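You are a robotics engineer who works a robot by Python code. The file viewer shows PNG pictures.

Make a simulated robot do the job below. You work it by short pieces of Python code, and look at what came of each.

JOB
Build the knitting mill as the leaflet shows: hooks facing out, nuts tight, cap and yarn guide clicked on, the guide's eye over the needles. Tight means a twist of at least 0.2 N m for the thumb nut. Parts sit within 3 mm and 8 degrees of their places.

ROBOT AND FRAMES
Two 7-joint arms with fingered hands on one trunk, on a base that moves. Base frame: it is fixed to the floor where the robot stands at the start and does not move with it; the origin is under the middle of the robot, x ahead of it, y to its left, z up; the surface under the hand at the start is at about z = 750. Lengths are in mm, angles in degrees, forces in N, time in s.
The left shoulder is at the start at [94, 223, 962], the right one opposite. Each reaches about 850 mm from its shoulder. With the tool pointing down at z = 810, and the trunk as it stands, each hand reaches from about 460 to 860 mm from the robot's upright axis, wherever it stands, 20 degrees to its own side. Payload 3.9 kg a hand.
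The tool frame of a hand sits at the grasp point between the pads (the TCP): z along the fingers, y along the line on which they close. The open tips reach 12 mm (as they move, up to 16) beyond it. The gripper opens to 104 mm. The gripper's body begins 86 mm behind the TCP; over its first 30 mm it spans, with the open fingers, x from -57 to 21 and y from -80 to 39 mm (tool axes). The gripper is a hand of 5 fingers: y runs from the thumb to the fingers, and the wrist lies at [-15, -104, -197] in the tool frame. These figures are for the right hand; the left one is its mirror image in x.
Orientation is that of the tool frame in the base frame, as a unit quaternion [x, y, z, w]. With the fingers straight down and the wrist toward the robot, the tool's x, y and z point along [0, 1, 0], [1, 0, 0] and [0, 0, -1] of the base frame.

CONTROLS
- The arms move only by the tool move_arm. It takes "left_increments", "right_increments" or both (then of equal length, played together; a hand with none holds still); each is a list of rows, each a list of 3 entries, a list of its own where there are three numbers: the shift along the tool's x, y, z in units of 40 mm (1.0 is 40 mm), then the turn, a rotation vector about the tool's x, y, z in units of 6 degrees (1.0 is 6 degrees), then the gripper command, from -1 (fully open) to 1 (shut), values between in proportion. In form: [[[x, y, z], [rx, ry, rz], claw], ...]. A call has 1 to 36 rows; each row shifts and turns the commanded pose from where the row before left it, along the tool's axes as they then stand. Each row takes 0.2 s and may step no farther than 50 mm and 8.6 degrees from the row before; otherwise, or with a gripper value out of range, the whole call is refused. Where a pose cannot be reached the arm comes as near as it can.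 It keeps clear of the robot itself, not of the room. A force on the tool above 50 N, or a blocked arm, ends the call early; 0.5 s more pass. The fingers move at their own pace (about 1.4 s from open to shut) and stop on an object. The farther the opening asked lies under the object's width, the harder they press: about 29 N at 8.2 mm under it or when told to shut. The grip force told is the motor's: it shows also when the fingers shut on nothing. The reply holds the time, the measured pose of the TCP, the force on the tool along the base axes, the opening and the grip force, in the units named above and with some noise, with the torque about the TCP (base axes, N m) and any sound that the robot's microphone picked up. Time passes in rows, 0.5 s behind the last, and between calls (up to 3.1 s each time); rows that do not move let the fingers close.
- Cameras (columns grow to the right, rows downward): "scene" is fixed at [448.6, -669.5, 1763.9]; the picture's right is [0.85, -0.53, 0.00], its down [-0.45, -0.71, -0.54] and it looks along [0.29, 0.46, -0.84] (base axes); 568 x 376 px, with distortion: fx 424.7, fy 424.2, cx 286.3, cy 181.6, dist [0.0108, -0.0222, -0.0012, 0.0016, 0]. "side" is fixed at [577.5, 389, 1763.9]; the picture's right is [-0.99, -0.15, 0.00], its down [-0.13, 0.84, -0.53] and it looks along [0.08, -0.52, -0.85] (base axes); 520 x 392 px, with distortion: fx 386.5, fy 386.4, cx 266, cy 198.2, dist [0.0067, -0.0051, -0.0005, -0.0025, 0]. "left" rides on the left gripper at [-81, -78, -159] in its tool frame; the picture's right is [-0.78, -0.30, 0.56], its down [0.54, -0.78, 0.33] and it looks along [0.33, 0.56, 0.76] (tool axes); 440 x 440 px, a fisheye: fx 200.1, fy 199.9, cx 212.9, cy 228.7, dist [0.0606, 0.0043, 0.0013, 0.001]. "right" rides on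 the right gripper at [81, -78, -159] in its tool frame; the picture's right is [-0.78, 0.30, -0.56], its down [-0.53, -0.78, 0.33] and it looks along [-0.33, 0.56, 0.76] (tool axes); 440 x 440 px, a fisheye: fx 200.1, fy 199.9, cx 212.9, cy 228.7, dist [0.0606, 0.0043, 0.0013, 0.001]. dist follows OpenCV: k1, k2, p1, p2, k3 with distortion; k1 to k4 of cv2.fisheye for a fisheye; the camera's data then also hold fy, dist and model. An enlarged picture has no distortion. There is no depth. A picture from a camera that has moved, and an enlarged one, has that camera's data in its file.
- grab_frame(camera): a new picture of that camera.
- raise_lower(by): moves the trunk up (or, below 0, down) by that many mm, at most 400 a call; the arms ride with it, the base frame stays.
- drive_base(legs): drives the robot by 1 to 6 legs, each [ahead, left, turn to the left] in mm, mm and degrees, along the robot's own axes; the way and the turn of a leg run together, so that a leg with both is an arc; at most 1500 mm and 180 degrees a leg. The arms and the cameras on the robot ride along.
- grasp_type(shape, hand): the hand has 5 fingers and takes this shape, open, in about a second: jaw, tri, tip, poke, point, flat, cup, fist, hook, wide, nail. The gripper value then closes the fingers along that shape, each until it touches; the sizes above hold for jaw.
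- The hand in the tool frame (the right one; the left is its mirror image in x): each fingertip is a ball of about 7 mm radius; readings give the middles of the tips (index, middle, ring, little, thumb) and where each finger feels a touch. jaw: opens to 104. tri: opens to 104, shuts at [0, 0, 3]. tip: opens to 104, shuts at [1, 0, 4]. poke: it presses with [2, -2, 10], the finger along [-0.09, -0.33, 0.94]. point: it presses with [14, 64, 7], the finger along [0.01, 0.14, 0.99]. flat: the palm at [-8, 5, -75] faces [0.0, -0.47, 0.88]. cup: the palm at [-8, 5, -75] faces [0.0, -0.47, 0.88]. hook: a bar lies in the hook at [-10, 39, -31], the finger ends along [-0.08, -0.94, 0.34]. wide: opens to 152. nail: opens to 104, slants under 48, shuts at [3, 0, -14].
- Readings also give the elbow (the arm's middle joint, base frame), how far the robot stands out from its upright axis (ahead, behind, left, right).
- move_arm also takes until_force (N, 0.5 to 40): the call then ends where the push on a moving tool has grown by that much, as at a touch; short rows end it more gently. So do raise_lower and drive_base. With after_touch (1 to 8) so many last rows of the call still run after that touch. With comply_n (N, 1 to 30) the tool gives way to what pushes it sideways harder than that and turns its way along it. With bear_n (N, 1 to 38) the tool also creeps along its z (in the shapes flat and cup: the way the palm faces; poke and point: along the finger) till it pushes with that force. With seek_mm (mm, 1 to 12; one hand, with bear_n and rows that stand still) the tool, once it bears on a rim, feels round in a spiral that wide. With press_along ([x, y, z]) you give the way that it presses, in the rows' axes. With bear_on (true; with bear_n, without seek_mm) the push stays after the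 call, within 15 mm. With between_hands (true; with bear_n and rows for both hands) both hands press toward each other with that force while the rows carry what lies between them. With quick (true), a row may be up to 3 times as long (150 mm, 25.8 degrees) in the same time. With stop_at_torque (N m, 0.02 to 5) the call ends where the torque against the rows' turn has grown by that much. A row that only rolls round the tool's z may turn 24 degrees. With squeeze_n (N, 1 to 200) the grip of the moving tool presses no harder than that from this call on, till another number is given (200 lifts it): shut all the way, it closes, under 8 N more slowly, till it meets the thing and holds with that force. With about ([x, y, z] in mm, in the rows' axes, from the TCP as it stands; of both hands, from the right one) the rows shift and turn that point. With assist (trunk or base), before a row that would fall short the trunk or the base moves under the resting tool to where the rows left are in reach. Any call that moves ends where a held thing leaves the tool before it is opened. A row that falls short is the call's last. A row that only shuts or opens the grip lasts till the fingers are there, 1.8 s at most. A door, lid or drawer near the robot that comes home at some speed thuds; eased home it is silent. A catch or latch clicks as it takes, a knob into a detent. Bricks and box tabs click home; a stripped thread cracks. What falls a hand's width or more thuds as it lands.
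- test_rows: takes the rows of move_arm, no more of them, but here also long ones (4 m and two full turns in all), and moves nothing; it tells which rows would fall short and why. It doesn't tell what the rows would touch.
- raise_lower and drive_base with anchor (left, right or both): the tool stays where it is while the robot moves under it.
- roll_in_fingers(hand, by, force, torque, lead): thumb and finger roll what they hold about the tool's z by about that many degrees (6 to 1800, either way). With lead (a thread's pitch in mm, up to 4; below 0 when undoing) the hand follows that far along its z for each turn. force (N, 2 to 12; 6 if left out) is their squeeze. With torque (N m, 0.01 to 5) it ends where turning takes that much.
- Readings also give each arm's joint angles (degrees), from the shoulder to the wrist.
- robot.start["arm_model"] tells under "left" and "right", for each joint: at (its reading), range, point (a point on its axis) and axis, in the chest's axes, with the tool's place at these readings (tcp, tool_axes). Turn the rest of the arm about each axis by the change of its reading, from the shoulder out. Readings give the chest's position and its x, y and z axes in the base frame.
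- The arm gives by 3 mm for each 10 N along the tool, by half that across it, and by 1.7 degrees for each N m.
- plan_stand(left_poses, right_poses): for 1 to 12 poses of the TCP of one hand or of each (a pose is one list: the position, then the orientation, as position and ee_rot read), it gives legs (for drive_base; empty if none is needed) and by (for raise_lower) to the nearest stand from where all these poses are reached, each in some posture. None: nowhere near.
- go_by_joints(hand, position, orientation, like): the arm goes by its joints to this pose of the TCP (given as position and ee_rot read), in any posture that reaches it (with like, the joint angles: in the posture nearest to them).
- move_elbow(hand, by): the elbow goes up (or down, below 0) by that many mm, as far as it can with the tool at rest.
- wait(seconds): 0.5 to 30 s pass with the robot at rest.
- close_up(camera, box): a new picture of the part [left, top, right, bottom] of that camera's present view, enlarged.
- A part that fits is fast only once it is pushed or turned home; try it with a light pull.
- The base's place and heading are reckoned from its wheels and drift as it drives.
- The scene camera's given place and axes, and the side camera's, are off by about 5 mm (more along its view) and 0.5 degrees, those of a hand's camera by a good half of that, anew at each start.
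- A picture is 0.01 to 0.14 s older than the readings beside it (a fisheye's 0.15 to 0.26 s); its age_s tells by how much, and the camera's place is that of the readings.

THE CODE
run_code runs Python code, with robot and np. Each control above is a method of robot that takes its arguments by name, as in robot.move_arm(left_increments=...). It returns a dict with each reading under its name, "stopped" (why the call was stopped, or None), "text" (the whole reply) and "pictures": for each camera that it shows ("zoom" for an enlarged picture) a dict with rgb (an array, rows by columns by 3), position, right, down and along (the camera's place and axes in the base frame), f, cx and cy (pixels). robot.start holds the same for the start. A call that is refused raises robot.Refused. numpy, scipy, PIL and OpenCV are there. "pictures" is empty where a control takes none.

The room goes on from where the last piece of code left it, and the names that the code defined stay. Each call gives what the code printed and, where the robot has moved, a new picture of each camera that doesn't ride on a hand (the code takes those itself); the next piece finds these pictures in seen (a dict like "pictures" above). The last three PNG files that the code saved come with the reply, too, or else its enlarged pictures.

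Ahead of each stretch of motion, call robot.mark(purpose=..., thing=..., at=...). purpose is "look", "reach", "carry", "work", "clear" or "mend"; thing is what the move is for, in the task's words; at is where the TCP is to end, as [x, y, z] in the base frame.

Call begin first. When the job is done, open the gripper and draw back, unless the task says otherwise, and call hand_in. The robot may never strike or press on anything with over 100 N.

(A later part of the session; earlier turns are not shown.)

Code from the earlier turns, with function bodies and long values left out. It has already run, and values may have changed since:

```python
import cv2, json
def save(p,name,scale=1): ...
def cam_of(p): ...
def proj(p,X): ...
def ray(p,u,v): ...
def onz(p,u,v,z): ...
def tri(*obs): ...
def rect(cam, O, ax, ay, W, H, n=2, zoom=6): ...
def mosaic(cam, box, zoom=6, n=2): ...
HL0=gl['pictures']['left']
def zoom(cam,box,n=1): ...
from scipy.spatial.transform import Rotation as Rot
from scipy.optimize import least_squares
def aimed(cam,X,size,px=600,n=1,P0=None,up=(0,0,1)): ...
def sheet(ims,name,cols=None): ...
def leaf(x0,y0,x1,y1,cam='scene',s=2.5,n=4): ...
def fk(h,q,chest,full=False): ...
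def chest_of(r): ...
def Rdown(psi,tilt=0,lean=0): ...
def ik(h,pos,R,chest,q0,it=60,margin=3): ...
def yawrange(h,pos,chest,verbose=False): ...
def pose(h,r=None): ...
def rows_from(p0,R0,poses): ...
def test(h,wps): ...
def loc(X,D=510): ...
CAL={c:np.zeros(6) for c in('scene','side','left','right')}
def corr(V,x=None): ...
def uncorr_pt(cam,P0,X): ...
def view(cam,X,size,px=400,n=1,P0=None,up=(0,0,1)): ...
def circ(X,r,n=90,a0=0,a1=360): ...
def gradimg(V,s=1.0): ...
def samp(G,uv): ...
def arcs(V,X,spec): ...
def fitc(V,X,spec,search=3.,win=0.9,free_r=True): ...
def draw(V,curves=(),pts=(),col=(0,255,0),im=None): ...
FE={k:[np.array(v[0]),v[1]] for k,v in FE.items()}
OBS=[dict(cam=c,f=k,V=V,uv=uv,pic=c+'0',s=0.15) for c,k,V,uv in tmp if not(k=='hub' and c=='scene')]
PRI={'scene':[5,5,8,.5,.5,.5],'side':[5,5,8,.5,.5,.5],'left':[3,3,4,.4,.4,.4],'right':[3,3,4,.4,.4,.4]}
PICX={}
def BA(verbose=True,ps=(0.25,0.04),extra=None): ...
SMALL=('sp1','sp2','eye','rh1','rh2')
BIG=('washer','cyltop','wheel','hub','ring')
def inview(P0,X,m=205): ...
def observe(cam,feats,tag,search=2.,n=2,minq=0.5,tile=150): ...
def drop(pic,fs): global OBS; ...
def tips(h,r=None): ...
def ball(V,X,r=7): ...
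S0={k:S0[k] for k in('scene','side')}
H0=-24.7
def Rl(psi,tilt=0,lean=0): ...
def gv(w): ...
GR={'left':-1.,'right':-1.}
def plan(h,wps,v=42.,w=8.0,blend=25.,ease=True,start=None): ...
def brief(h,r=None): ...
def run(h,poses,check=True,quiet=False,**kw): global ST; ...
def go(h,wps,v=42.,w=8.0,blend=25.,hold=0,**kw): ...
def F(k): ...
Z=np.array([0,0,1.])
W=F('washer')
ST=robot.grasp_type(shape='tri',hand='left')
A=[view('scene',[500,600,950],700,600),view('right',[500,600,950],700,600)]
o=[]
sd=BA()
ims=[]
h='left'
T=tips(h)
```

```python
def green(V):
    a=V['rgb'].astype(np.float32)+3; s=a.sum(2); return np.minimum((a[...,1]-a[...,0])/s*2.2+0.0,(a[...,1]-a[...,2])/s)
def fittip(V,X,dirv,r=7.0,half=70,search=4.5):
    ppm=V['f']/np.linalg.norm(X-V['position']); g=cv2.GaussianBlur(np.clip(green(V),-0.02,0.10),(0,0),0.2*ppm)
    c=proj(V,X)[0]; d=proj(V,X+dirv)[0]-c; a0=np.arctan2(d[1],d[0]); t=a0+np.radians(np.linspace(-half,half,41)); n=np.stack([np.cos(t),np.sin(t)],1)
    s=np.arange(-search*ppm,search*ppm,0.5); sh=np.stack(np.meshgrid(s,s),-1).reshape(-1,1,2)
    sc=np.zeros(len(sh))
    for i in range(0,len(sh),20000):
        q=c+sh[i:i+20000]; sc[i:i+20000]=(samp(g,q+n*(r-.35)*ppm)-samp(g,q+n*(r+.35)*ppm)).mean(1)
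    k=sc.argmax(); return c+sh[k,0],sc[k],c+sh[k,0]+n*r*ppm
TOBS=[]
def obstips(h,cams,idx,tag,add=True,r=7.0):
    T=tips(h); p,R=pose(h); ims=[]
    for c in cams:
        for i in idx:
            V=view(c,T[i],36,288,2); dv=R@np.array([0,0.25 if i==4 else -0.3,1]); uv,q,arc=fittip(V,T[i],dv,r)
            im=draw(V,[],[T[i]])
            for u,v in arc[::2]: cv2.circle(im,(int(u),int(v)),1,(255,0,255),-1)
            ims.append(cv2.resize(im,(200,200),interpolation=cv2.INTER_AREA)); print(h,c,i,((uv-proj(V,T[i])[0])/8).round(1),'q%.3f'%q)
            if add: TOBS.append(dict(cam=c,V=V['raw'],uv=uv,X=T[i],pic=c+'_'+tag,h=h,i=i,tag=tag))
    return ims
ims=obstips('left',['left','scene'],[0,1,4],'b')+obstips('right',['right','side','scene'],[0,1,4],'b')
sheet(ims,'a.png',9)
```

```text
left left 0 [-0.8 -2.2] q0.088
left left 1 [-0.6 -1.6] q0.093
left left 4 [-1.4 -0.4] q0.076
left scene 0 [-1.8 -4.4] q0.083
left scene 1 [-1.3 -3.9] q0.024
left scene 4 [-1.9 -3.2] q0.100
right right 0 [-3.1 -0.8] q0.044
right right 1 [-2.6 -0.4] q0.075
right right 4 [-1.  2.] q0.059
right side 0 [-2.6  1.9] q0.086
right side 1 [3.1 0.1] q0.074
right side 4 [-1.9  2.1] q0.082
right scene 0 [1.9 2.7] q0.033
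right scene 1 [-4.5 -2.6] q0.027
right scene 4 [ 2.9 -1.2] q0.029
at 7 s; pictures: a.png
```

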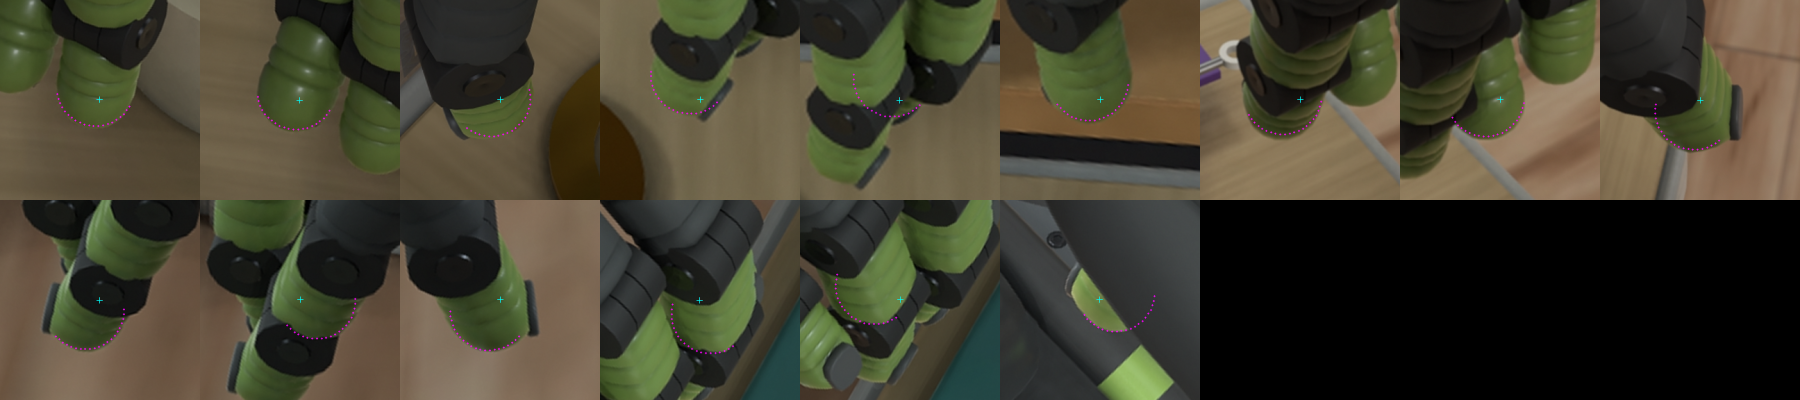

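```python
TOBS=[o for o in TOBS if not((o['h']=='right' and o['cam']=='scene') or (o['cam'] in('scene','side') and o['i']==1))]
def BA(verbose=True,ps=(0.6,0.07),ts=0.9):
    cams=list(CAL); AO=OBS+TOBS; fs=sorted({o['f'] for o in OBS}); pics=sorted({o['pic'] for o in AO if o['cam'] in('left','right')})
    x0=np.r_[np.concatenate([CAL[c] for c in cams]),np.concatenate([FE[f][0] for f in fs]),np.concatenate([PICX.get(p,np.zeros(6)) for p in pics])]
    nf=24+3*len(fs); KX=np.array([o['X'] for o in TOBS]).reshape(-1,3)
    O=np.array([o['V']['position'] for o in AO]); R0=np.array([o['V']['R0'] for o in AO])
    d=np.array([o['V']['R0']@ray(o['V'],*o['uv'])[1] for o in AO]); e1=np.cross(d,[0,1,0.]); e1/=np.linalg.norm(e1,axis=1,keepdims=True); e2=np.cross(d,e1)
    ci=np.array([cams.index(o['cam']) for o in AO]); fi=np.array([fs.index(o['f']) for o in OBS]); pi=np.array([pics.index(o['pic']) if o['pic'] in pics else len(pics) for o in AO]); sg=np.array([o.get('s',ts) for o in AO])
    psig=np.array([[ps[0]]*3+[ps[1]]*3 if '_' in p else [2.5,2.5,2.5,.2,.2,.2] for p in pics]).reshape(-1,6)
    def geo(x):
        Cc=x[:24].reshape(4,6); Fx=np.vstack([x[24:nf].reshape(-1,3)[fi],KX]); Pp=np.vstack([x[nf:].reshape(-1,6),np.zeros(6)]); c=Cc[ci]+Pp[pi]
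        Y=np.einsum('nij,nj->ni',R0,Fx-O)-c[:,:3]; Y=Rot.from_rotvec(np.radians(c[:,3:])).inv().apply(Y)
        return np.stack([(Y*e1).sum(1),(Y*e2).sum(1)],1)
    def res(x):
        g=geo(x)/sg[:,None]; g=np.sign(g)*np.sqrt(4*np.log1p(g*g/4))
        Fd=dict(zip(fs,x[24:nf].reshape(-1,3)))
        lev=[(Fd['stud1'][2]-Fd['stud2'][2])/0.2,(Fd['rh1'][2]-Fd['rh2'][2])/0.15,(Fd['sp1'][2]-Fd['sp2'][2])/0.1,(Fd['nutL'][2]-Fd['nutR'][2])/0.4,(Fd['ring'][2]-Fd['rh1'][2])/0.15]
        return np.concatenate([g.ravel(),(x[:24].reshape(4,6)/np.array([PRI[c] for c in cams])).ravel(),(x[nf:].reshape(-1,6)/psig).ravel(),(x[24:nf]-x0[24:nf])/100,lev])
    s=least_squares(res,x0,x_scale='jac'); x=s.x; cov=np.linalg.inv(s.jac.T@s.jac); sd=np.sqrt(np.diag(cov))
    for i,c in enumerate(cams): CAL[c]=x[6*i:6*i+6]
    for i,f in enumerate(fs): FE[f][0]=x[24+3*i:27+3*i]
    for i,p in enumerate(pics): PICX[p]=x[nf+6*i:nf+6*i+6]
    g=np.linalg.norm(geo(x),axis=1)
    if verbose:
        print('; '.join('%s %s'%(c,CAL[c]) for c in cams))
        print('rms',np.sqrt((g[:len(OBS)]**2).mean()).round(3),[(o['pic'],o['f'],float(round(a,2))) for o,a in zip(OBS,g) if a>0.5],'tips',g[len(OBS):].round(1))
    return {f:sd[24+3*i:27+3*i] for i,f in enumerate(fs)}
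sd=BA()
for k in FE: print(k,FE[k][0],end='; ')
print(sd['washer']); print(PICX)
```

```text
scene [-3.26  0.57 -3.42 -0.15  0.24  0.03]; side [ 1.13 -1.49  1.07  0.08  0.16 -0.05]; left [ 4.08  1.93 -1.2  -0.35  0.2  -0.05]; right [-1.62 -2.76 -2.53  0.19 -0.3  -0.16]
rms 0.127 [] tips [0.8 0.4 1.  0.9 0.5 0.7 0.4 1.  1.4 0.8]
washer [766.84 146.38 764.18]; cyltop [847.28  39.75 816.12]; wheel [606.67  56.29 780.31]; hub [556.08 -86.28 809.71]; ring [ 678.09 -413.62  787.77]; sp1 [633.97 201.36 810.27]; sp2 [688.17 176.29 810.26]; nutR [ 515.05 -242.99  774.37]; nutL [603.63 176.77 774.56]; cap [747.47  67.82 773.65]; stud1 [ 624.58 -117.66  845.32]; stud2 [487.21 -54.21 845.33]; axle [ 521.86 -158.85  807.28]; pin [586.86 -17.76 794.12]; rh1 [ 711.17 -345.7   787.66]; rh2 [ 644.96 -481.75  787.59]; eye [ 580.4  -436.75  868.76]; gtop [ 594.71 -405.61  871.2 ]; [0.59 0.49 0.91]
{'left0': array([-1.09, -2.01,  1.2 , -0.17,  0.05,  0.15]), 'right0': array([-0.72, -0.83,  1.03, -0.16, -0.08, -0.06]), 'left_a': array([ 0.02,  0.16, -1.18,  0.05,  0.01,  0.05]), 'right_a': array([ 0.02, -0.07, -0.31,  0.03,  0.01,  0.01]), 'left_b': array([ 0.2 ,  0.03,  1.09, -0.04, -0.01, -0.07]), 'right_b': array([-0.04,  0.  ,  0.19, -0.  , -0.01, -0.  ])}
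at 7 s; pictures: none, as the robot has not moved
```

```python
W=F('washer'); Rw=Rl(-25,-1.4)
tgt=W.copy(); tgt[2]=760.2+10.6
go('left',[(tgt+Z*7,Rw,gv(66))],v=30)
print(ST['left_fingertips'],ST['left_elbow'])
ims=observe('left',['washer','wheel','cyltop','cap'],'c',search=2.5)
V=[view(c,W+Z*8,120,450) for c in('left','scene')]
T=tips('left')
sheet([draw(v,[ball(v,t) for t in T[[0,1,4]]]) for v in V],'a.png')
```

```text
left t 8.3 p [766.  145.  777.3] psi -24.7 z [ 0.5 -1.1] F [0.2, 0.1, 0.2]  T [0.0, 0.0, 0.0] w 66.7 gf 0.1 ["left joints allow a turn about the tool's z of: [160.0, -180.0]"]
   err [-0.84 -1.38 -0.5 ] rows 3
[[-7.4, 39.7, 4.5], [8.6, 39.8, 4.0], [25.7, -7.0, -54.9], [37.0, -7.1, -62.2], [-0.1, -41.3, 2.7]] [539.6, 487.0, 925.0]
left washer [-1.9  1.4] q0.87; wheel [-0.5  1.8] q0.81; cyltop [-2.9  2.7] q0.90; cap [-1.7  2.1] q0.96
at 8 s; pictures: scene, side, a.png
```

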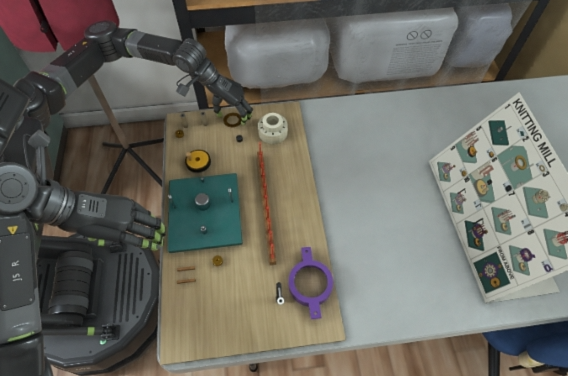

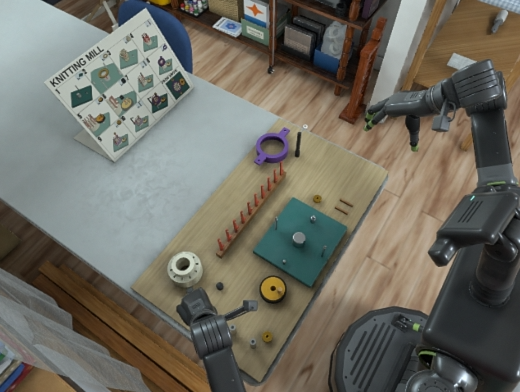

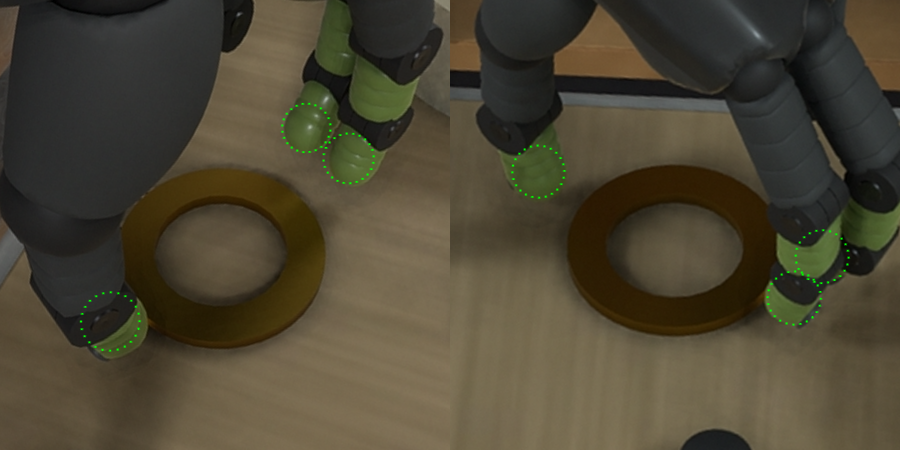

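```python
p,R=pose('left')
def line(h,d,step,g=None,R=None):
    p,R0=pose(h); d=np.array(d,float); n=max(1,int(np.ceil(np.linalg.norm(d)/step-1e-6))); g=GR[h] if g is None else g
    rv=np.zeros(3) if R is None else Rot.from_matrix(R0.T@R).as_rotvec()
    return [(p+d*(i+1)/n,R0@Rot.from_rotvec(rv*(i+1)/n).as_matrix(),g) for i in range(n)]
def still(h,g=None,n=1,quiet=False,**kw):
    global ST
    g=GR[h] if g is None else g
    ST=robot.move_arm(**{h+'_increments':[[[0,0,0],[0,0,0],float(g)]]*n},**kw); GR[h]=g
    if not quiet: brief(h)
    return ST
run('left',line('left',[0,0.5,-10],2.5),until_force=2.5)
print(ST['left_fingertips'])
```

```text
left t 10.0 p [766.5 143.7 771.5] psi -24.7 z [ 0.5 -1. ] F [-0.2, 0.0, 1.1]  T [0.02, 0.04, 0.0] w 66.5 gf 0.0 ['left_touch: [-, -, -, -, [-3.6, -45.5, 10.4]]', "left joints allow a turn about the tool's z of: [160.0, -170.0]", "stopped in row 5 (left hand): the force on the tool changed by as much as was asked; the commanded pose now lies on the row's line, as far along as the tool got"]
   err [ 0.5 -1.8  4.2] rows 5
[[-7.4, 39.7, 4.5], [8.6, 39.8, 4.0], [25.7, -7.0, -54.9], [37.0, -7.1, -62.2], [-0.1, -41.3, 2.7]]
at 10 s; pictures: scene, side
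```

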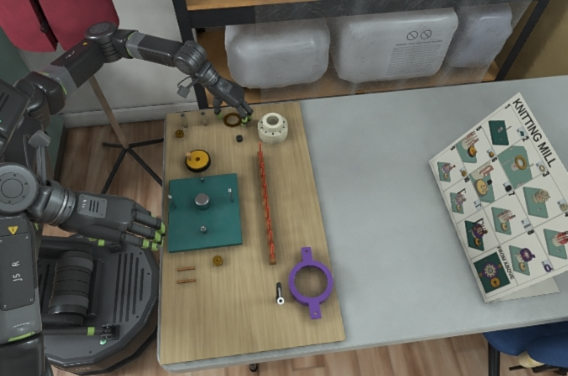

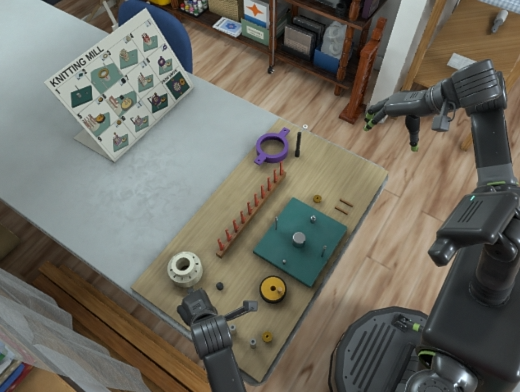

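```python
still('left',1.0,1,squeeze_n=6,bear_n=2.5)
print(ST['left_fingertips'])
V=[view(c,W+Z*4,100,450) for c in('left','scene')]
sheet(V,'a.png')
```

```text
left t 11.5 p [766.9 142.9 773.2] psi -24.5 z [ 0.8 -1.4] F [2.2, -1.9, 4.2]  T [-0.16, -0.03, 0.03] w 45.3 gf 4.5 ['left_touch: [[-8.8, 23.5, 10.9], -, -, -, -]', "left joints allow a turn about the tool's z of: [160.0, -170.0]"]
[[-9.1, 23.0, 4.7], [9.2, 31.8, 4.3], [25.7, -7.0, -54.9], [37.0, -7.1, -62.2], [0.0, -35.4, 3.3]]
at 12 s; pictures: scene, side, a.png
```

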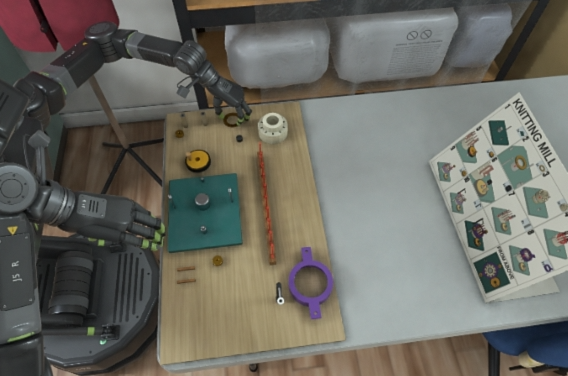

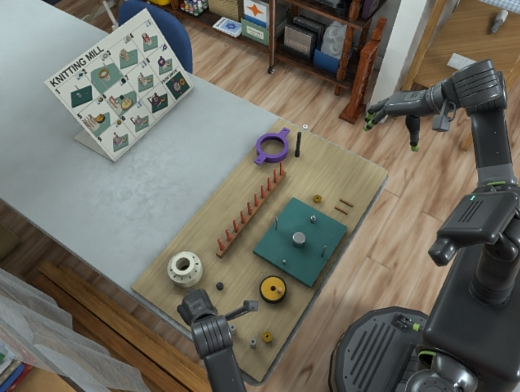

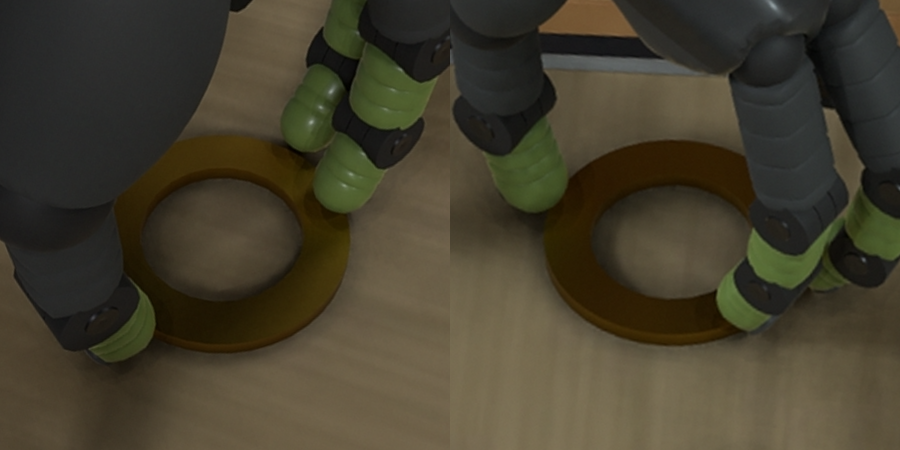

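```python
robot.mark(purpose='mend',thing='washer',at=[766,145,771])
p,R=pose('left')
run('left',[(p+Z*1.5,R,gv(52)),(p+Z*2.5,Rl(-25,-0.6),gv(60)),(np.array([766.3,145,775]),Rl(-25,0.3),gv(65))],quiet=True)
run('left',line('left',[0,0,-7],2.4),until_force=4)
print(ST['left_fingertips'])
V=[view(c,W+Z*4,100,450) for c in('left','scene')]
print(fitc(V[1],W,FE['washer'][1])[0]-W)
sheet(V,'a.png')
```

```text
left t 14.0 p [765.9 145.6 772. ] psi -25.2 z [0.2 0.2] F [0.7, 0.6, 1.0]  T [0.0, 0.01, 0.03] w 62.9 gf 0.1 ['left_touch: [-, [12.0, 39.0, 12.1], -, -, -]', "left joints allow a turn about the tool's z of: [150.0, -180.0]", "stopped in row 3 (left hand): the force on the tool changed by as much as was asked; the commanded pose now lies on the row's line, as far along as the tool got"]
   err [-0.7 -0.1  6.9] rows 3
[[-8.8, 39.6, 2.3], [8.4, 39.6, 4.5], [24.7, -7.1, -55.8], [36.0, -7.9, -62.3], [0.7, -39.9, 3.4]]
[-0.5  0.9  0. ]
at 14 s; pictures: scene, side, a.png
```

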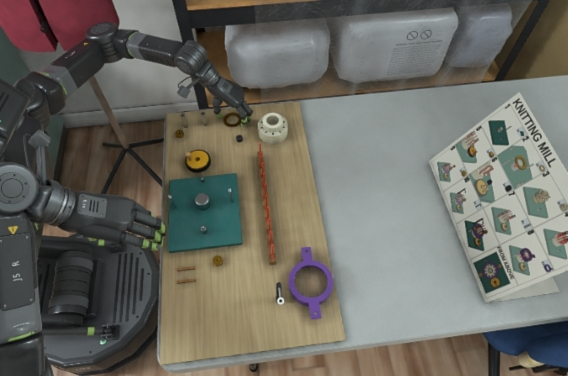

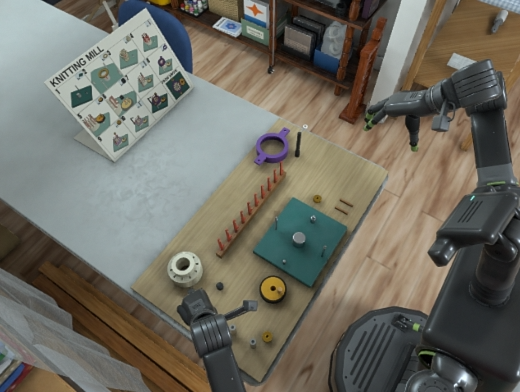

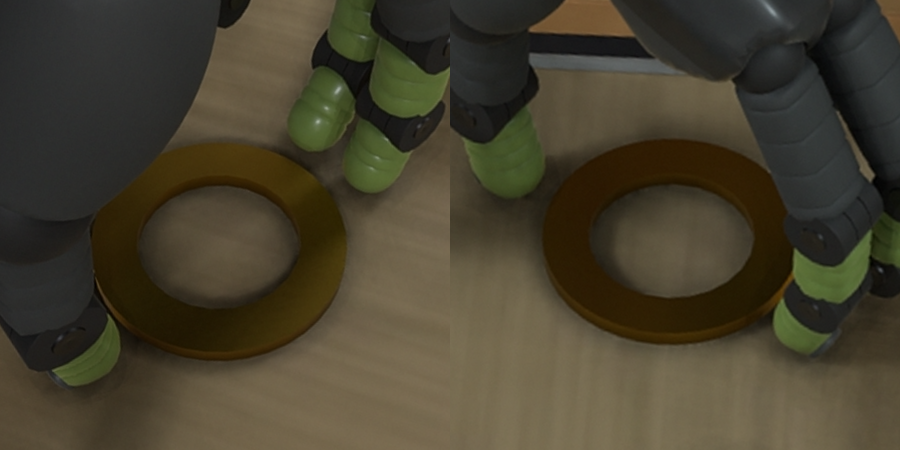

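```python
robot.mark(purpose='reach',thing='washer',at=[766,145,770])
still('left',None,4,bear_n=7)
print(ST['left_fingertips'])
```

```text
left t 15.3 p [765.4 145.2 770.7] psi -25.3 z [0.1 0. ] F [-1.4, 1.0, 6.7] [-0.74, 0.12, 5.4] T [-0.13, -0.22, -0.05] w 63.0 gf 0.1 ['left_touch: [-, [10.8, 38.7, 12.5], -, -, -]', "left joints allow a turn about the tool's z of: [150.0, -180.0]"]
[[-9.5, 39.2, 3.8], [10.0, 38.3, 3.7], [24.7, -7.1, -55.8], [36.0, -7.9, -62.3], [-0.5, -41.2, 3.5]]
at 15 s; pictures: scene, side
```

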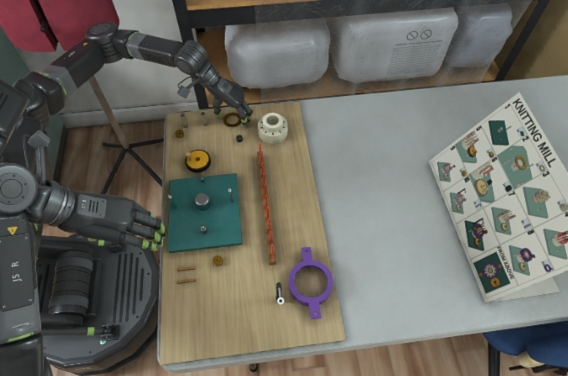

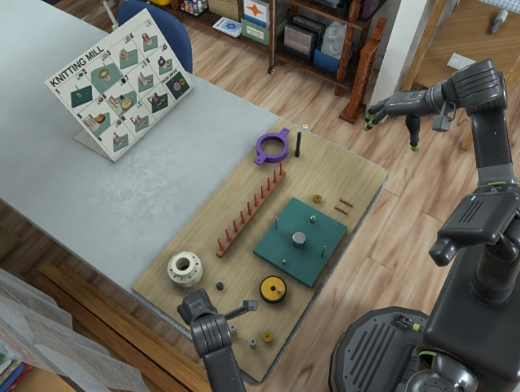

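```python
p,R=pose('left')
run('left',line('left',[0.4,0.4,0],5,R=Rl(-25,-0.5,4.5))+[(p+[0.4,0.4,0],Rl(-25,-0.5,4.5),GR['left'])]*2,bear_n=6)
print(ST['left_fingertips'])
```

```text
left t 16.5 p [766.1 143.5 771. ] psi -25.0 z [3.8 2.5] F [-1.6, 0.3, 6.9] [-2.02, 0.14, 6.0] T [-0.24, -0.12, -0.11] w 65.7 gf 0.1 ['left_touch: [[-13.2, 41.5, 12.6], -, -, -, -]', "left joints allow a turn about the tool's z of: [160.0, -170.0]"]
   err [ 0.3 -2.1  0.3] rows 3
[[-9.5, 39.2, 3.8], [8.4, 41.0, 4.4], [24.7, -7.1, -55.8], [36.0, -7.9, -62.3], [-0.5, -41.2, 3.5]]
at 16 s; pictures: scene, side
```

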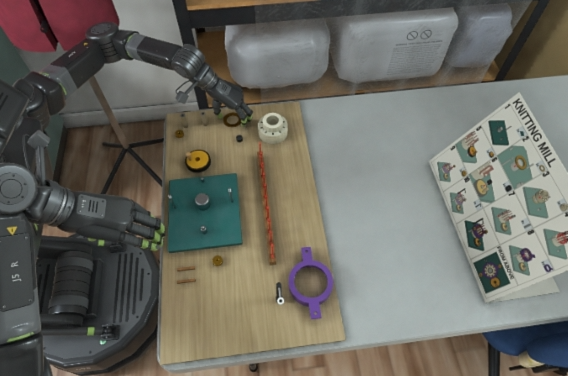

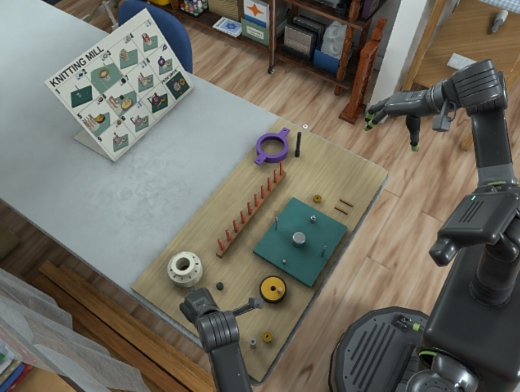

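```python
p,R=pose('left'); Rw=Rl(-25,-0.9,1.2)
run('left',[(p+[0,0.8,0],Rw,GR['left'])]*3,bear_n=8)
still('left',1.0,1,squeeze_n=4,bear_n=8)
print(ST['left_fingertips'])
V=[view(c,W+Z*4,100,450) for c in('left','scene')]
sheet(V,'a.png')
```

```text
left t 17.7 p [766.4 145.9 770.4] psi -25.2 z [1.2 0.8] F [-0.9, -1.6, 8.3] [-0.78, -1.04, 7.46] T [0.18, 0.19, -0.01] w 63.6 gf 0.1 ['left_touch: [-, [5.4, 38.6, 11.7], -, -, [-3.1, -44.6, 10.8]]', "left joints allow a turn about the tool's z of: [160.0, -170.0]"]
   err [ 0.3  1.6 -0.6] rows 3
left t 18.5 p [766.9 146.3 770.6] psi -25.1 z [1.3 0.6] F [-0.1, -1.4, 7.5]  T [-0.04, 0.06, 0.03] w 56.7 gf 0.1 ['left_touch: [[-12.7, 36.7, 11.3], [6.7, 27.6, 8.1], -, -, [-4.1, -43.9, 11.0]]', "left joints allow a turn about the tool's z of: [160.0, -170.0]"]
[[-9.4, 35.3, 3.9], [8.7, 32.1, 4.5], [24.7, -7.1, -55.8], [36.0, -7.9, -62.3], [-0.2, -39.2, 2.9]]
at 18 s; pictures: scene, side, a.png
```

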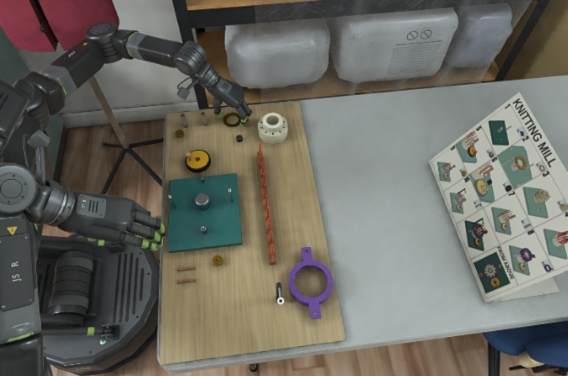

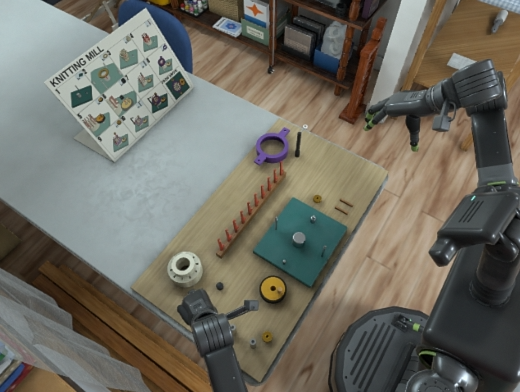

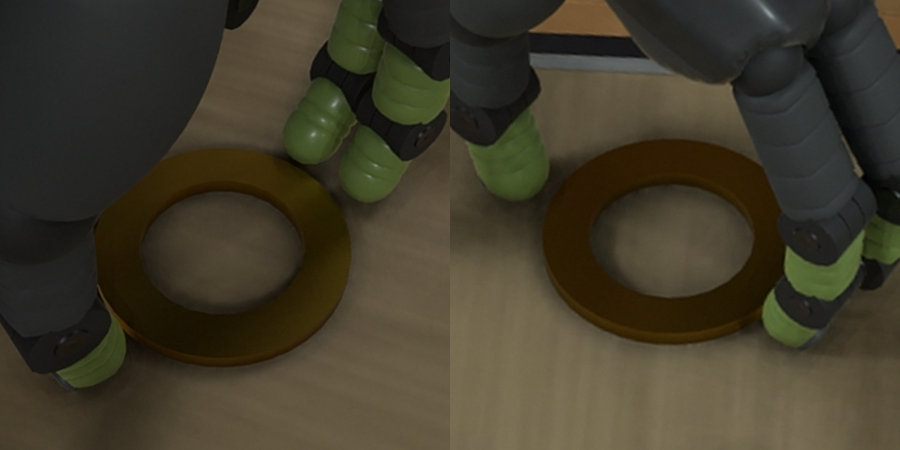

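```python
p,R=pose('left')
run('left',[(p+Z*0.9,R,1.0),(p+Z*1.8,R,1.0),(p+Z*1.8,R,1.0),(p+Z*1.8,R,1.0)],squeeze_n=4)
print(ST['left_fingertips'])
V=[view(c,W+Z*4,100,450) for c in('left','scene')]
sheet(V,'a.png')
```

```text
left t 19.8 p [765.9 146.5 771.6] psi -25.0 z [1.3 0.6] F [0.6, -0.3, 5.9] [0.08, -0.11, 5.71] T [-0.02, 0.04, 0.06] w 47.7 gf 4.5 ['left_touch: [[-11.0, 29.4, 10.0], [7.8, 27.7, 9.4], -, -, [-1.7, -30.3, 9.5]]', "left joints allow a turn about the tool's z of: [160.0, -170.0]"]
   err [-1.   0.2 -0.8] rows 4
[[-9.2, 31.6, 3.2], [8.0, 31.3, 4.2], [24.2, -7.3, -61.0], [36.0, -8.4, -65.9], [0.3, -33.2, 3.5]]
at 20 s; pictures: scene, side, a.png
```

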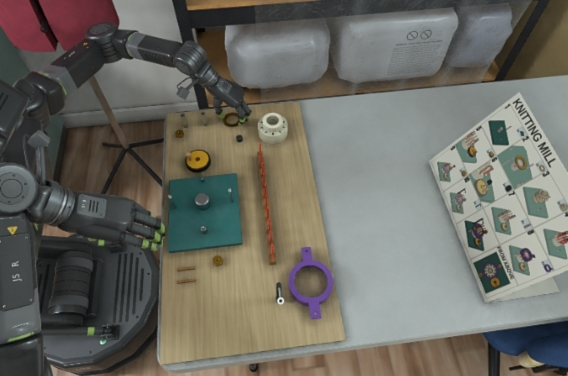

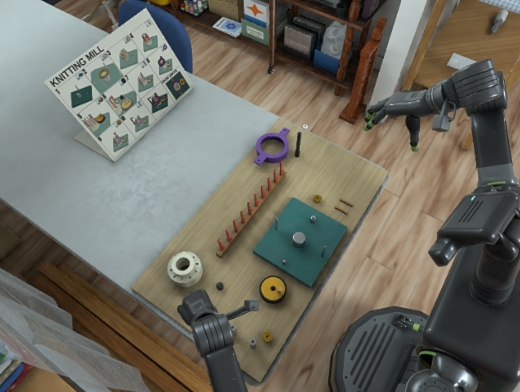

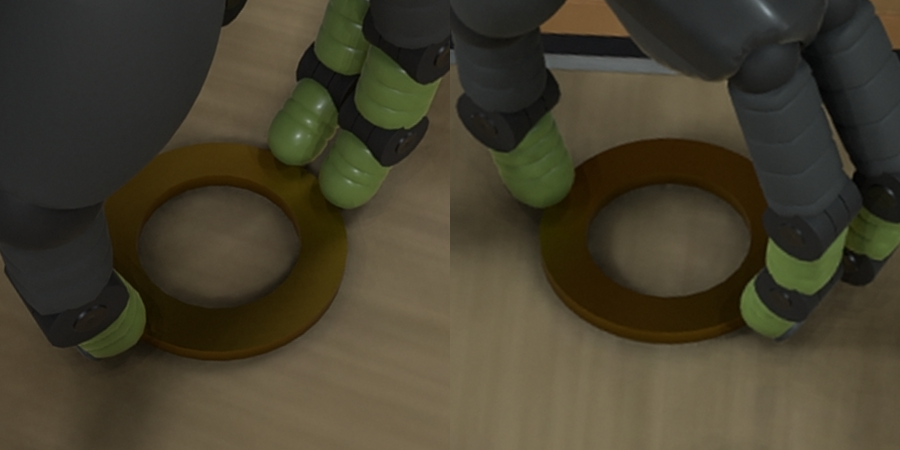

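```python
V=view('left',W,70,700,3); Vs=view('scene',W,70,700,3)
ims=[]
for v in(V,Vs):
    X,sp,q=fitc(v,W,FE['washer'][1],search=3); gx,gy=gradimg(v,1.5); out=[]
    az=np.degrees(np.arctan2(*(v['position']-X)[[1,0]]))
    for t in np.arange(1.5,5.6,0.25):
        uv=proj(v,circ(X-Z*t,sp[1][0],30,az+150,az+210))[None]; uv2=proj(v,circ(X-Z*t,sp[0][0],30,az-25,az+25))[None]
        out.append((t,float(np.linalg.norm(samp(gy,uv),axis=-1).mean().round(1)),float(np.linalg.norm(samp(gy,uv2),axis=-1).mean().round(1))))
    print(X,sp,[(float(a),round(b,1),round(c,1)) for a,b,c in out])
    ims.append(draw(v,[circ(X,sp[1][0]),circ(X,sp[0][0]),circ(X-Z*3,sp[1][0],30,az+120,az+240)]))
sheet(ims,'a.png')
T=tips('left');p,R=pose('left')
for i in(0,4):
    ob=[]
    for c in('left','scene'):
        v=view(c,T[i],36,288,2); uv,q,arc=fittip(v,T[i],R@np.array([0,0.35 if i==4 else -0.35,1])); ob.append((v,*uv))
    print(i,tri(*ob),T[i])
```

```text
[766.29 147.88 764.18] [[np.float64(28.876082903113723), 0, 'far'], [np.float64(18.563562703668183), 0, 'near']] [(1.5, 1.1, 1.1), (1.75, 1.2, 1.2), (2.0, 1.2, 1.3), (2.25, 1.3, 1.4), (2.5, 1.4, 1.5), (2.75, 1.5, 1.6), (3.0, 1.6, 1.8), (3.25, 1.6, 1.7), (3.5, 2.3, 1.9), (3.75, 5.6, 4.4), (4.0, 8.0, 7.3), (4.25, 6.8, 7.9), (4.5, 3.4, 6.0), (4.75, 1.0, 3.2), (5.0, 0.4, 1.3), (5.25, 0.4, 0.6), (5.5, 0.6, 0.7)]
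[765.9  147.36 764.18] [[np.float64(28.819589094356015), 0, 'far'], [np.float64(18.493763953362457), 0, 'near']] [(1.5, 1.0, 1.3), (1.75, 1.0, 1.2), (2.0, 1.0, 1.2), (2.25, 1.0, 1.3), (2.5, 1.1, 1.5), (2.75, 1.2, 1.6), (3.0, 1.2, 1.6), (3.25, 1.8, 3.1), (3.5, 3.3, 6.4), (3.75, 4.7, 8.7), (4.0, 4.9, 8.7), (4.25, 3.9, 6.7), (4.5, 2.5, 4.0), (4.75, 1.4, 1.9), (5.0, 0.9, 0.9), (5.25, 0.7, 0.7), (5.5, 0.7, 0.9)]
0 (array([778.56, 117.05, 768.47]), [0.22, 0.22]) [779.42 116.49 768.39]
4 (array([744.48, 171.3 , 767.55]), [0.07, 0.07]) [744.71 172.03 767.9 ]
at 20 s; pictures: a.png
```

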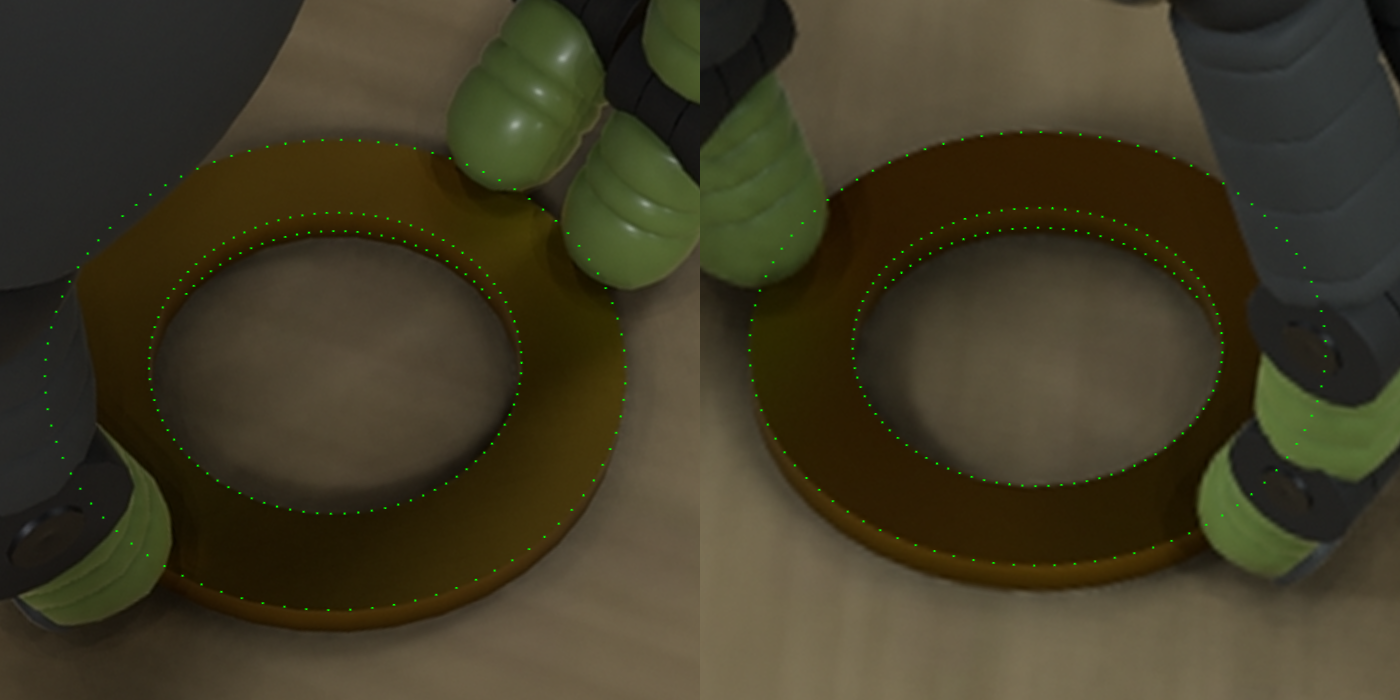

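```python
robot.mark(purpose='carry',thing='washer',at=(F('hub')-Z*22).tolist())
run('left',line('left',[0,0,8],2.7))
print(ST['left_fingertips'])
V=[view(c,W+Z*4,100,450) for c in('left','scene')]
sheet(V,'a.png')
```

```text
left t 21.3 p [766.2 148.1 775.9] psi -25.1 z [1.1 0.8] F [-0.5, -0.1, -0.5]  T [0.02, 0.0, 0.01] w 28.5 gf 0.0 ["left joints allow a turn about the tool's z of: [160.0, -180.0]", 'stopped in row 3 (left hand): the held thing left the tool; the commanded pose is now the measured one']
   err [ 0.3  1.6 -3.7] rows 3
[[-8.4, 21.4, 3.4], [9.2, 21.2, 4.1], [24.6, -6.9, -56.1], [36.8, -7.9, -61.3], [0.2, -21.6, 3.7]]
at 22 s; pictures: scene, side, a.png
```

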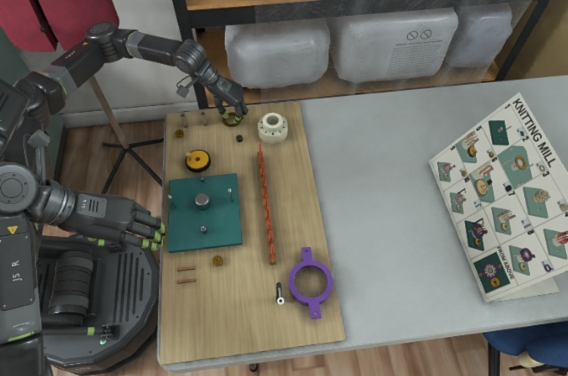

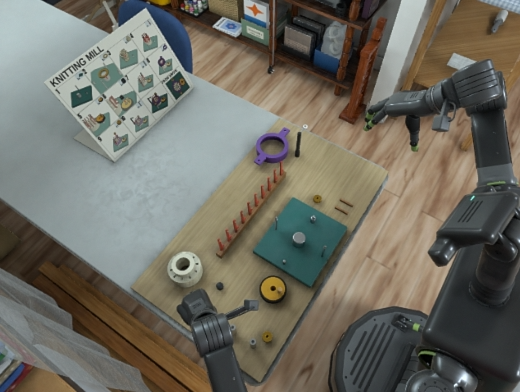

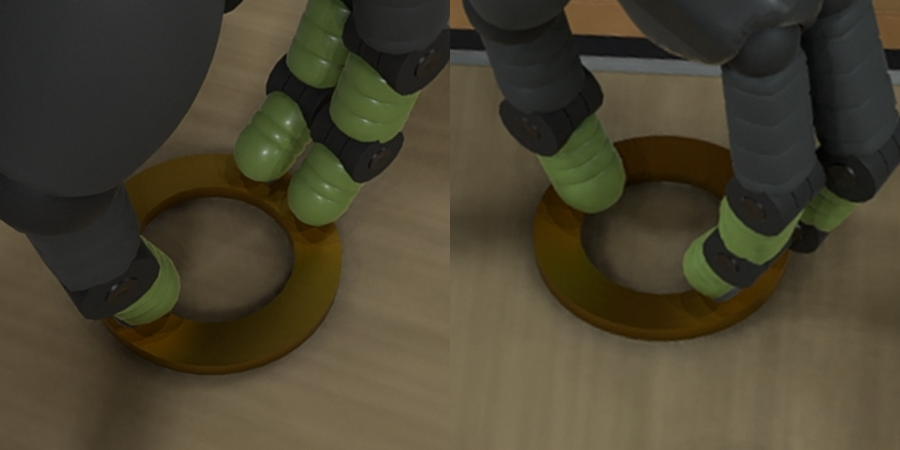

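```python
robot.mark(purpose='mend',thing='washer',at=[781,131,772])
V=view('scene',W,80,500,2); Wn=fitc(V,W,FE['washer'][1],search=4)[0]; print(Wn-W)
Rw=Rl(-25); G0=Wn+Rw[:,1]*23.7
go('left',[(np.r_[G0[:2],792],Rw,gv(30))],v=30,blend=0)
ST=robot.grasp_type(shape='nail',hand='left'); GR['left']=-1; print(ST['left_fingertips'],ST['left_gripper_width'])
still('left',gv(21),1); print(ST['left_fingertips'])
p,R=pose('left')
V=[view(c,p,110,550) for c in('left','scene','side')]
T=tips('left')
sheet([draw(v,[ball(v,t) for t in T[[0,4]]],[p]) for v in V],'a.png')
```

```text
[-1.89  2.21  0.  ]
left t 22.9 p [780.5 129.3 794.3] psi -25.2 z [0.1 0.1] F [-0.1, -0.1, 0.1]  T [0.02, 0.0, -0.02] w 29.1 gf 0.1 ["left joints allow a turn about the tool's z of: [100.0, -180.0]"]
   err [ 0.22 -1.21  2.3 ] rows 1
[[-1.4, 58.1, 1.7], [10.0, -3.7, -42.7], [25.5, -7.5, -55.0], [36.8, -7.9, -61.3], [0.1, -59.5, 1.7]] 97.7
left t 26.4 p [780.6 129.1 793.8] psi -25.2 z [0.1 0.1] F [0.4, 0.4, -0.9] [-0.02, 0.23, -0.04] T [-0.02, 0.0, 0.03] w 22.2 gf 0.1 ["left joints allow a turn about the tool's z of: [100.0, -180.0]"]
[[-1.9, 16.3, -13.9], [8.4, -4.8, -48.0], [25.5, -7.5, -55.0], [36.8, -7.9, -61.3], [-2.5, -18.8, -16.3]]
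at 26 s; pictures: scene, side, a.png
```

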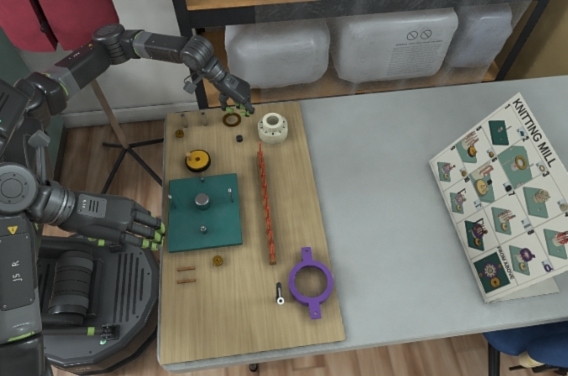

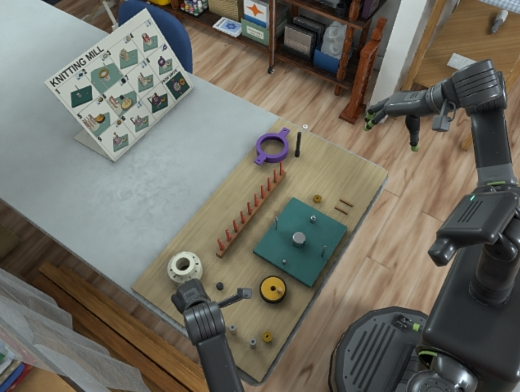

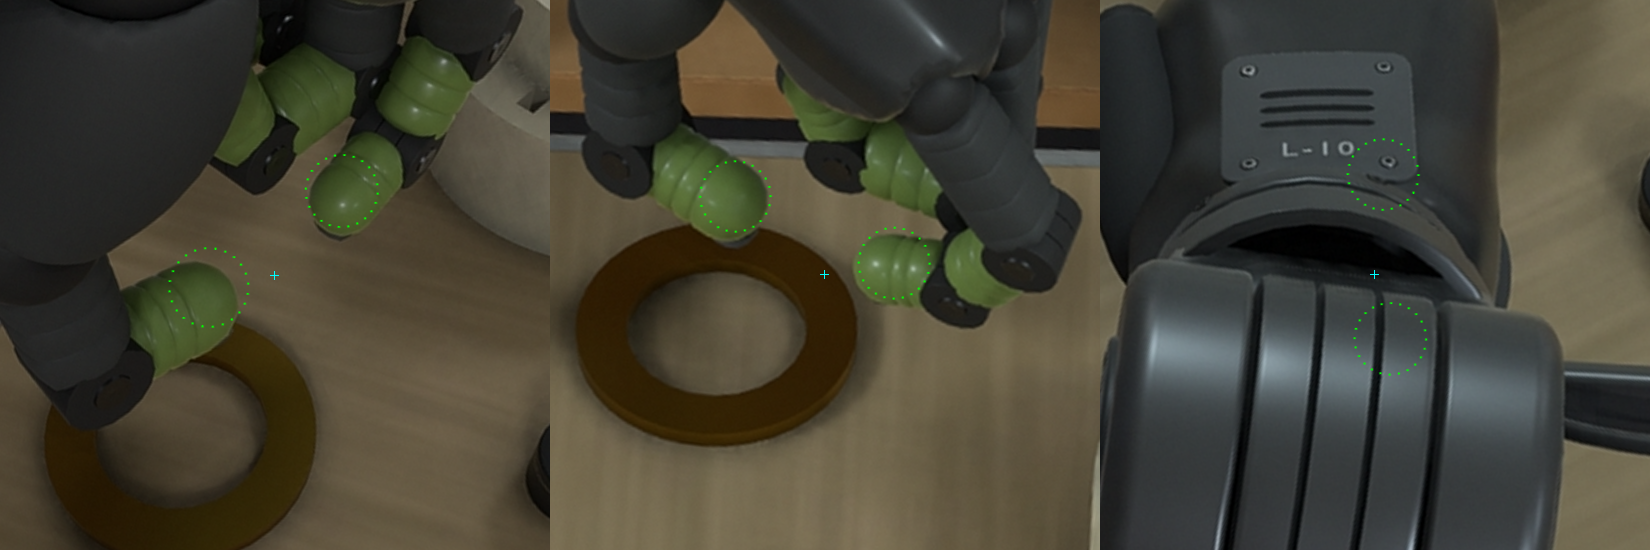

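```python
robot.mark(purpose='reach',thing='washer',at=[782,131,755])
G0=Wn+Rw[:,1]*23.7-Rw@np.array([-2.5,-0.5,0])
go('left',[(np.r_[G0[:2],761],Rw,None)],v=25,blend=10)
p,R=pose('left')
V=[view(c,p+Z*6,90,550) for c in('left','scene')]
print([fitc(v,Wn,FE['washer'][1],search=3)[0]-Wn for v in V],ST['left_fingertips'],ST['left_elbow'])
sheet(V,'a.png')
```

```text
left t 27.3 p [782.6 132.3 760.8] psi -25.2 z [0.1 0.1] F [-0.7, 0.4, 0.3]  T [0.0, 0.01, -0.02] w 20.3 gf 0.1 ["left joints allow a turn about the tool's z of: [110.0, -190.0]"]
   err [ 0.09  0.55 -0.2 ] rows 2
[array([-3.  ,  0.65,  0.  ]), array([-0.02,  0.19,  0.  ])] [[-3.5, 19.1, -12.3], [8.7, -4.1, -46.9], [24.9, -7.7, -54.3], [35.7, -8.6, -62.0], [-1.6, -17.8, -14.8]] [551.2, 464.5, 914.0]
at 27 s; pictures: scene, side, a.png
```

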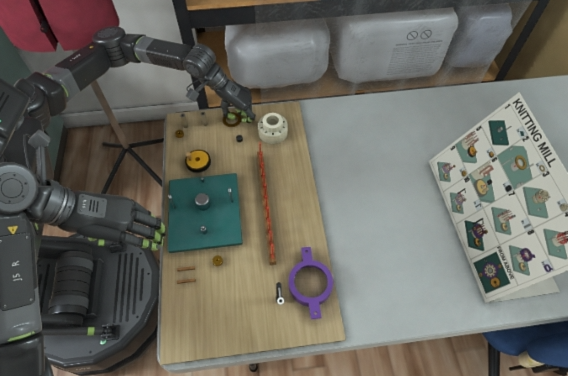

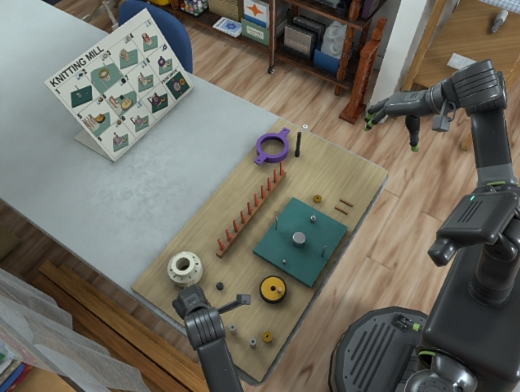

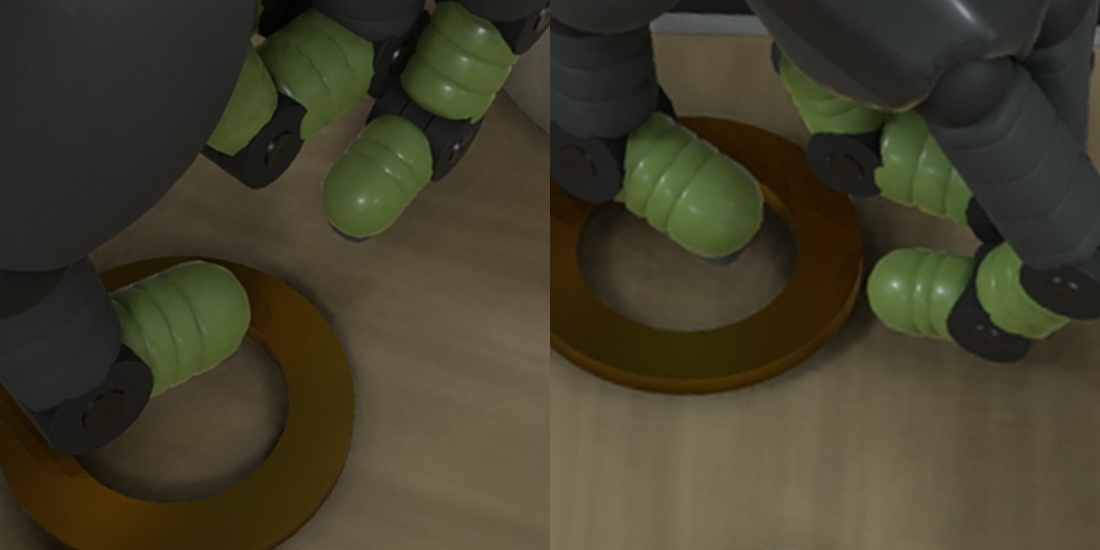

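```python
def relocate(h,feats,search=4,verbose=True,n=1):
    """true pose of the hand camera from fixed features: returns (dp,rotvec) world correction about the camera"""
    P0=robot.grab_frame(camera=h)['pictures'][h]; ob=[]
    for k in feats:
        X,sp=FE[k]
        if not inview(P0,X): continue
        V=view(h,X,2*sp[0][0]+14+2*search,300,n,P0); X2,sp2,ql=fitc(V,X,sp,search=search,win=0.7,free_r=k in SMALL+BIG)
        if ql>0.5: ob.append((k,V,X,ray(V,*proj(V,X2)[0])[1]))
    o=ob[0][1]['position']
    def res(x):
        r=[np.cross(Rot.from_rotvec(np.radians(x[3:])).apply(d),X-o-x[:3])/0.2 for k,V,X,d in ob]
        return np.r_[np.concatenate(r),x[:3]/1.5,x[3:]/0.25]
    s=least_squares(res,np.zeros(6),loss='soft_l1'); x=s.x
    p,R=pose(h); dT=x[:3]+np.cross(np.radians(x[3:]),p-o)
    if verbose: print('reloc',[k for k,*_ in ob],x,'at TCP',dT,'res',np.abs(s.fun[:-6]).max().round(1),'cam in tool',R.T@(P0['position']-p),np.round(R.T@P0['along'],4))
    return x,dT
FE['washer'][0]=Wn.copy()
x,dT=relocate('left',['washer','wheel','cap','cyltop','pin'])
T=tips('left');p,R=pose('left')
for i in(0,4):
    ob=[]
    for c in('left','scene'):
        v=view(c,T[i],36,288,2); uv,q,arc=fittip(v,T[i],R@np.array([0,1.3 if i==4 else -1.3,1]))
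        if c=='left': v['position']=v['position']+dT
        ob.append((v,*uv))
    X,e=tri(*ob); print(i,X,e,X-T[i],R.T@(X-p),R.T@(X-Wn))
```

```text
reloc ['washer', 'cap', 'cyltop'] [ 0.02 -1.09  5.61 -0.04  0.07  0.02] at TCP [-0.18 -1.17  5.46] res 0.9 cam in tool [ -80.5   -77.04 -160.92] [0.33 0.56 0.76]
0 [791.13 115.26 779.34] [1.37, 1.37] [-1.09 -0.15  6.27] [ -4.41  18.5  -18.57] [ -1.43  42.33 -15.21]
4 [768.79 142.44 779.76] [1.31, 1.31] [-1.1  -2.4   4.14] [ -3.98 -16.68 -18.95] [ -0.99   7.15 -15.59]
at 27 s; pictures: 728_zoom.png, 729_zoom.png, 730_zoom.png
```

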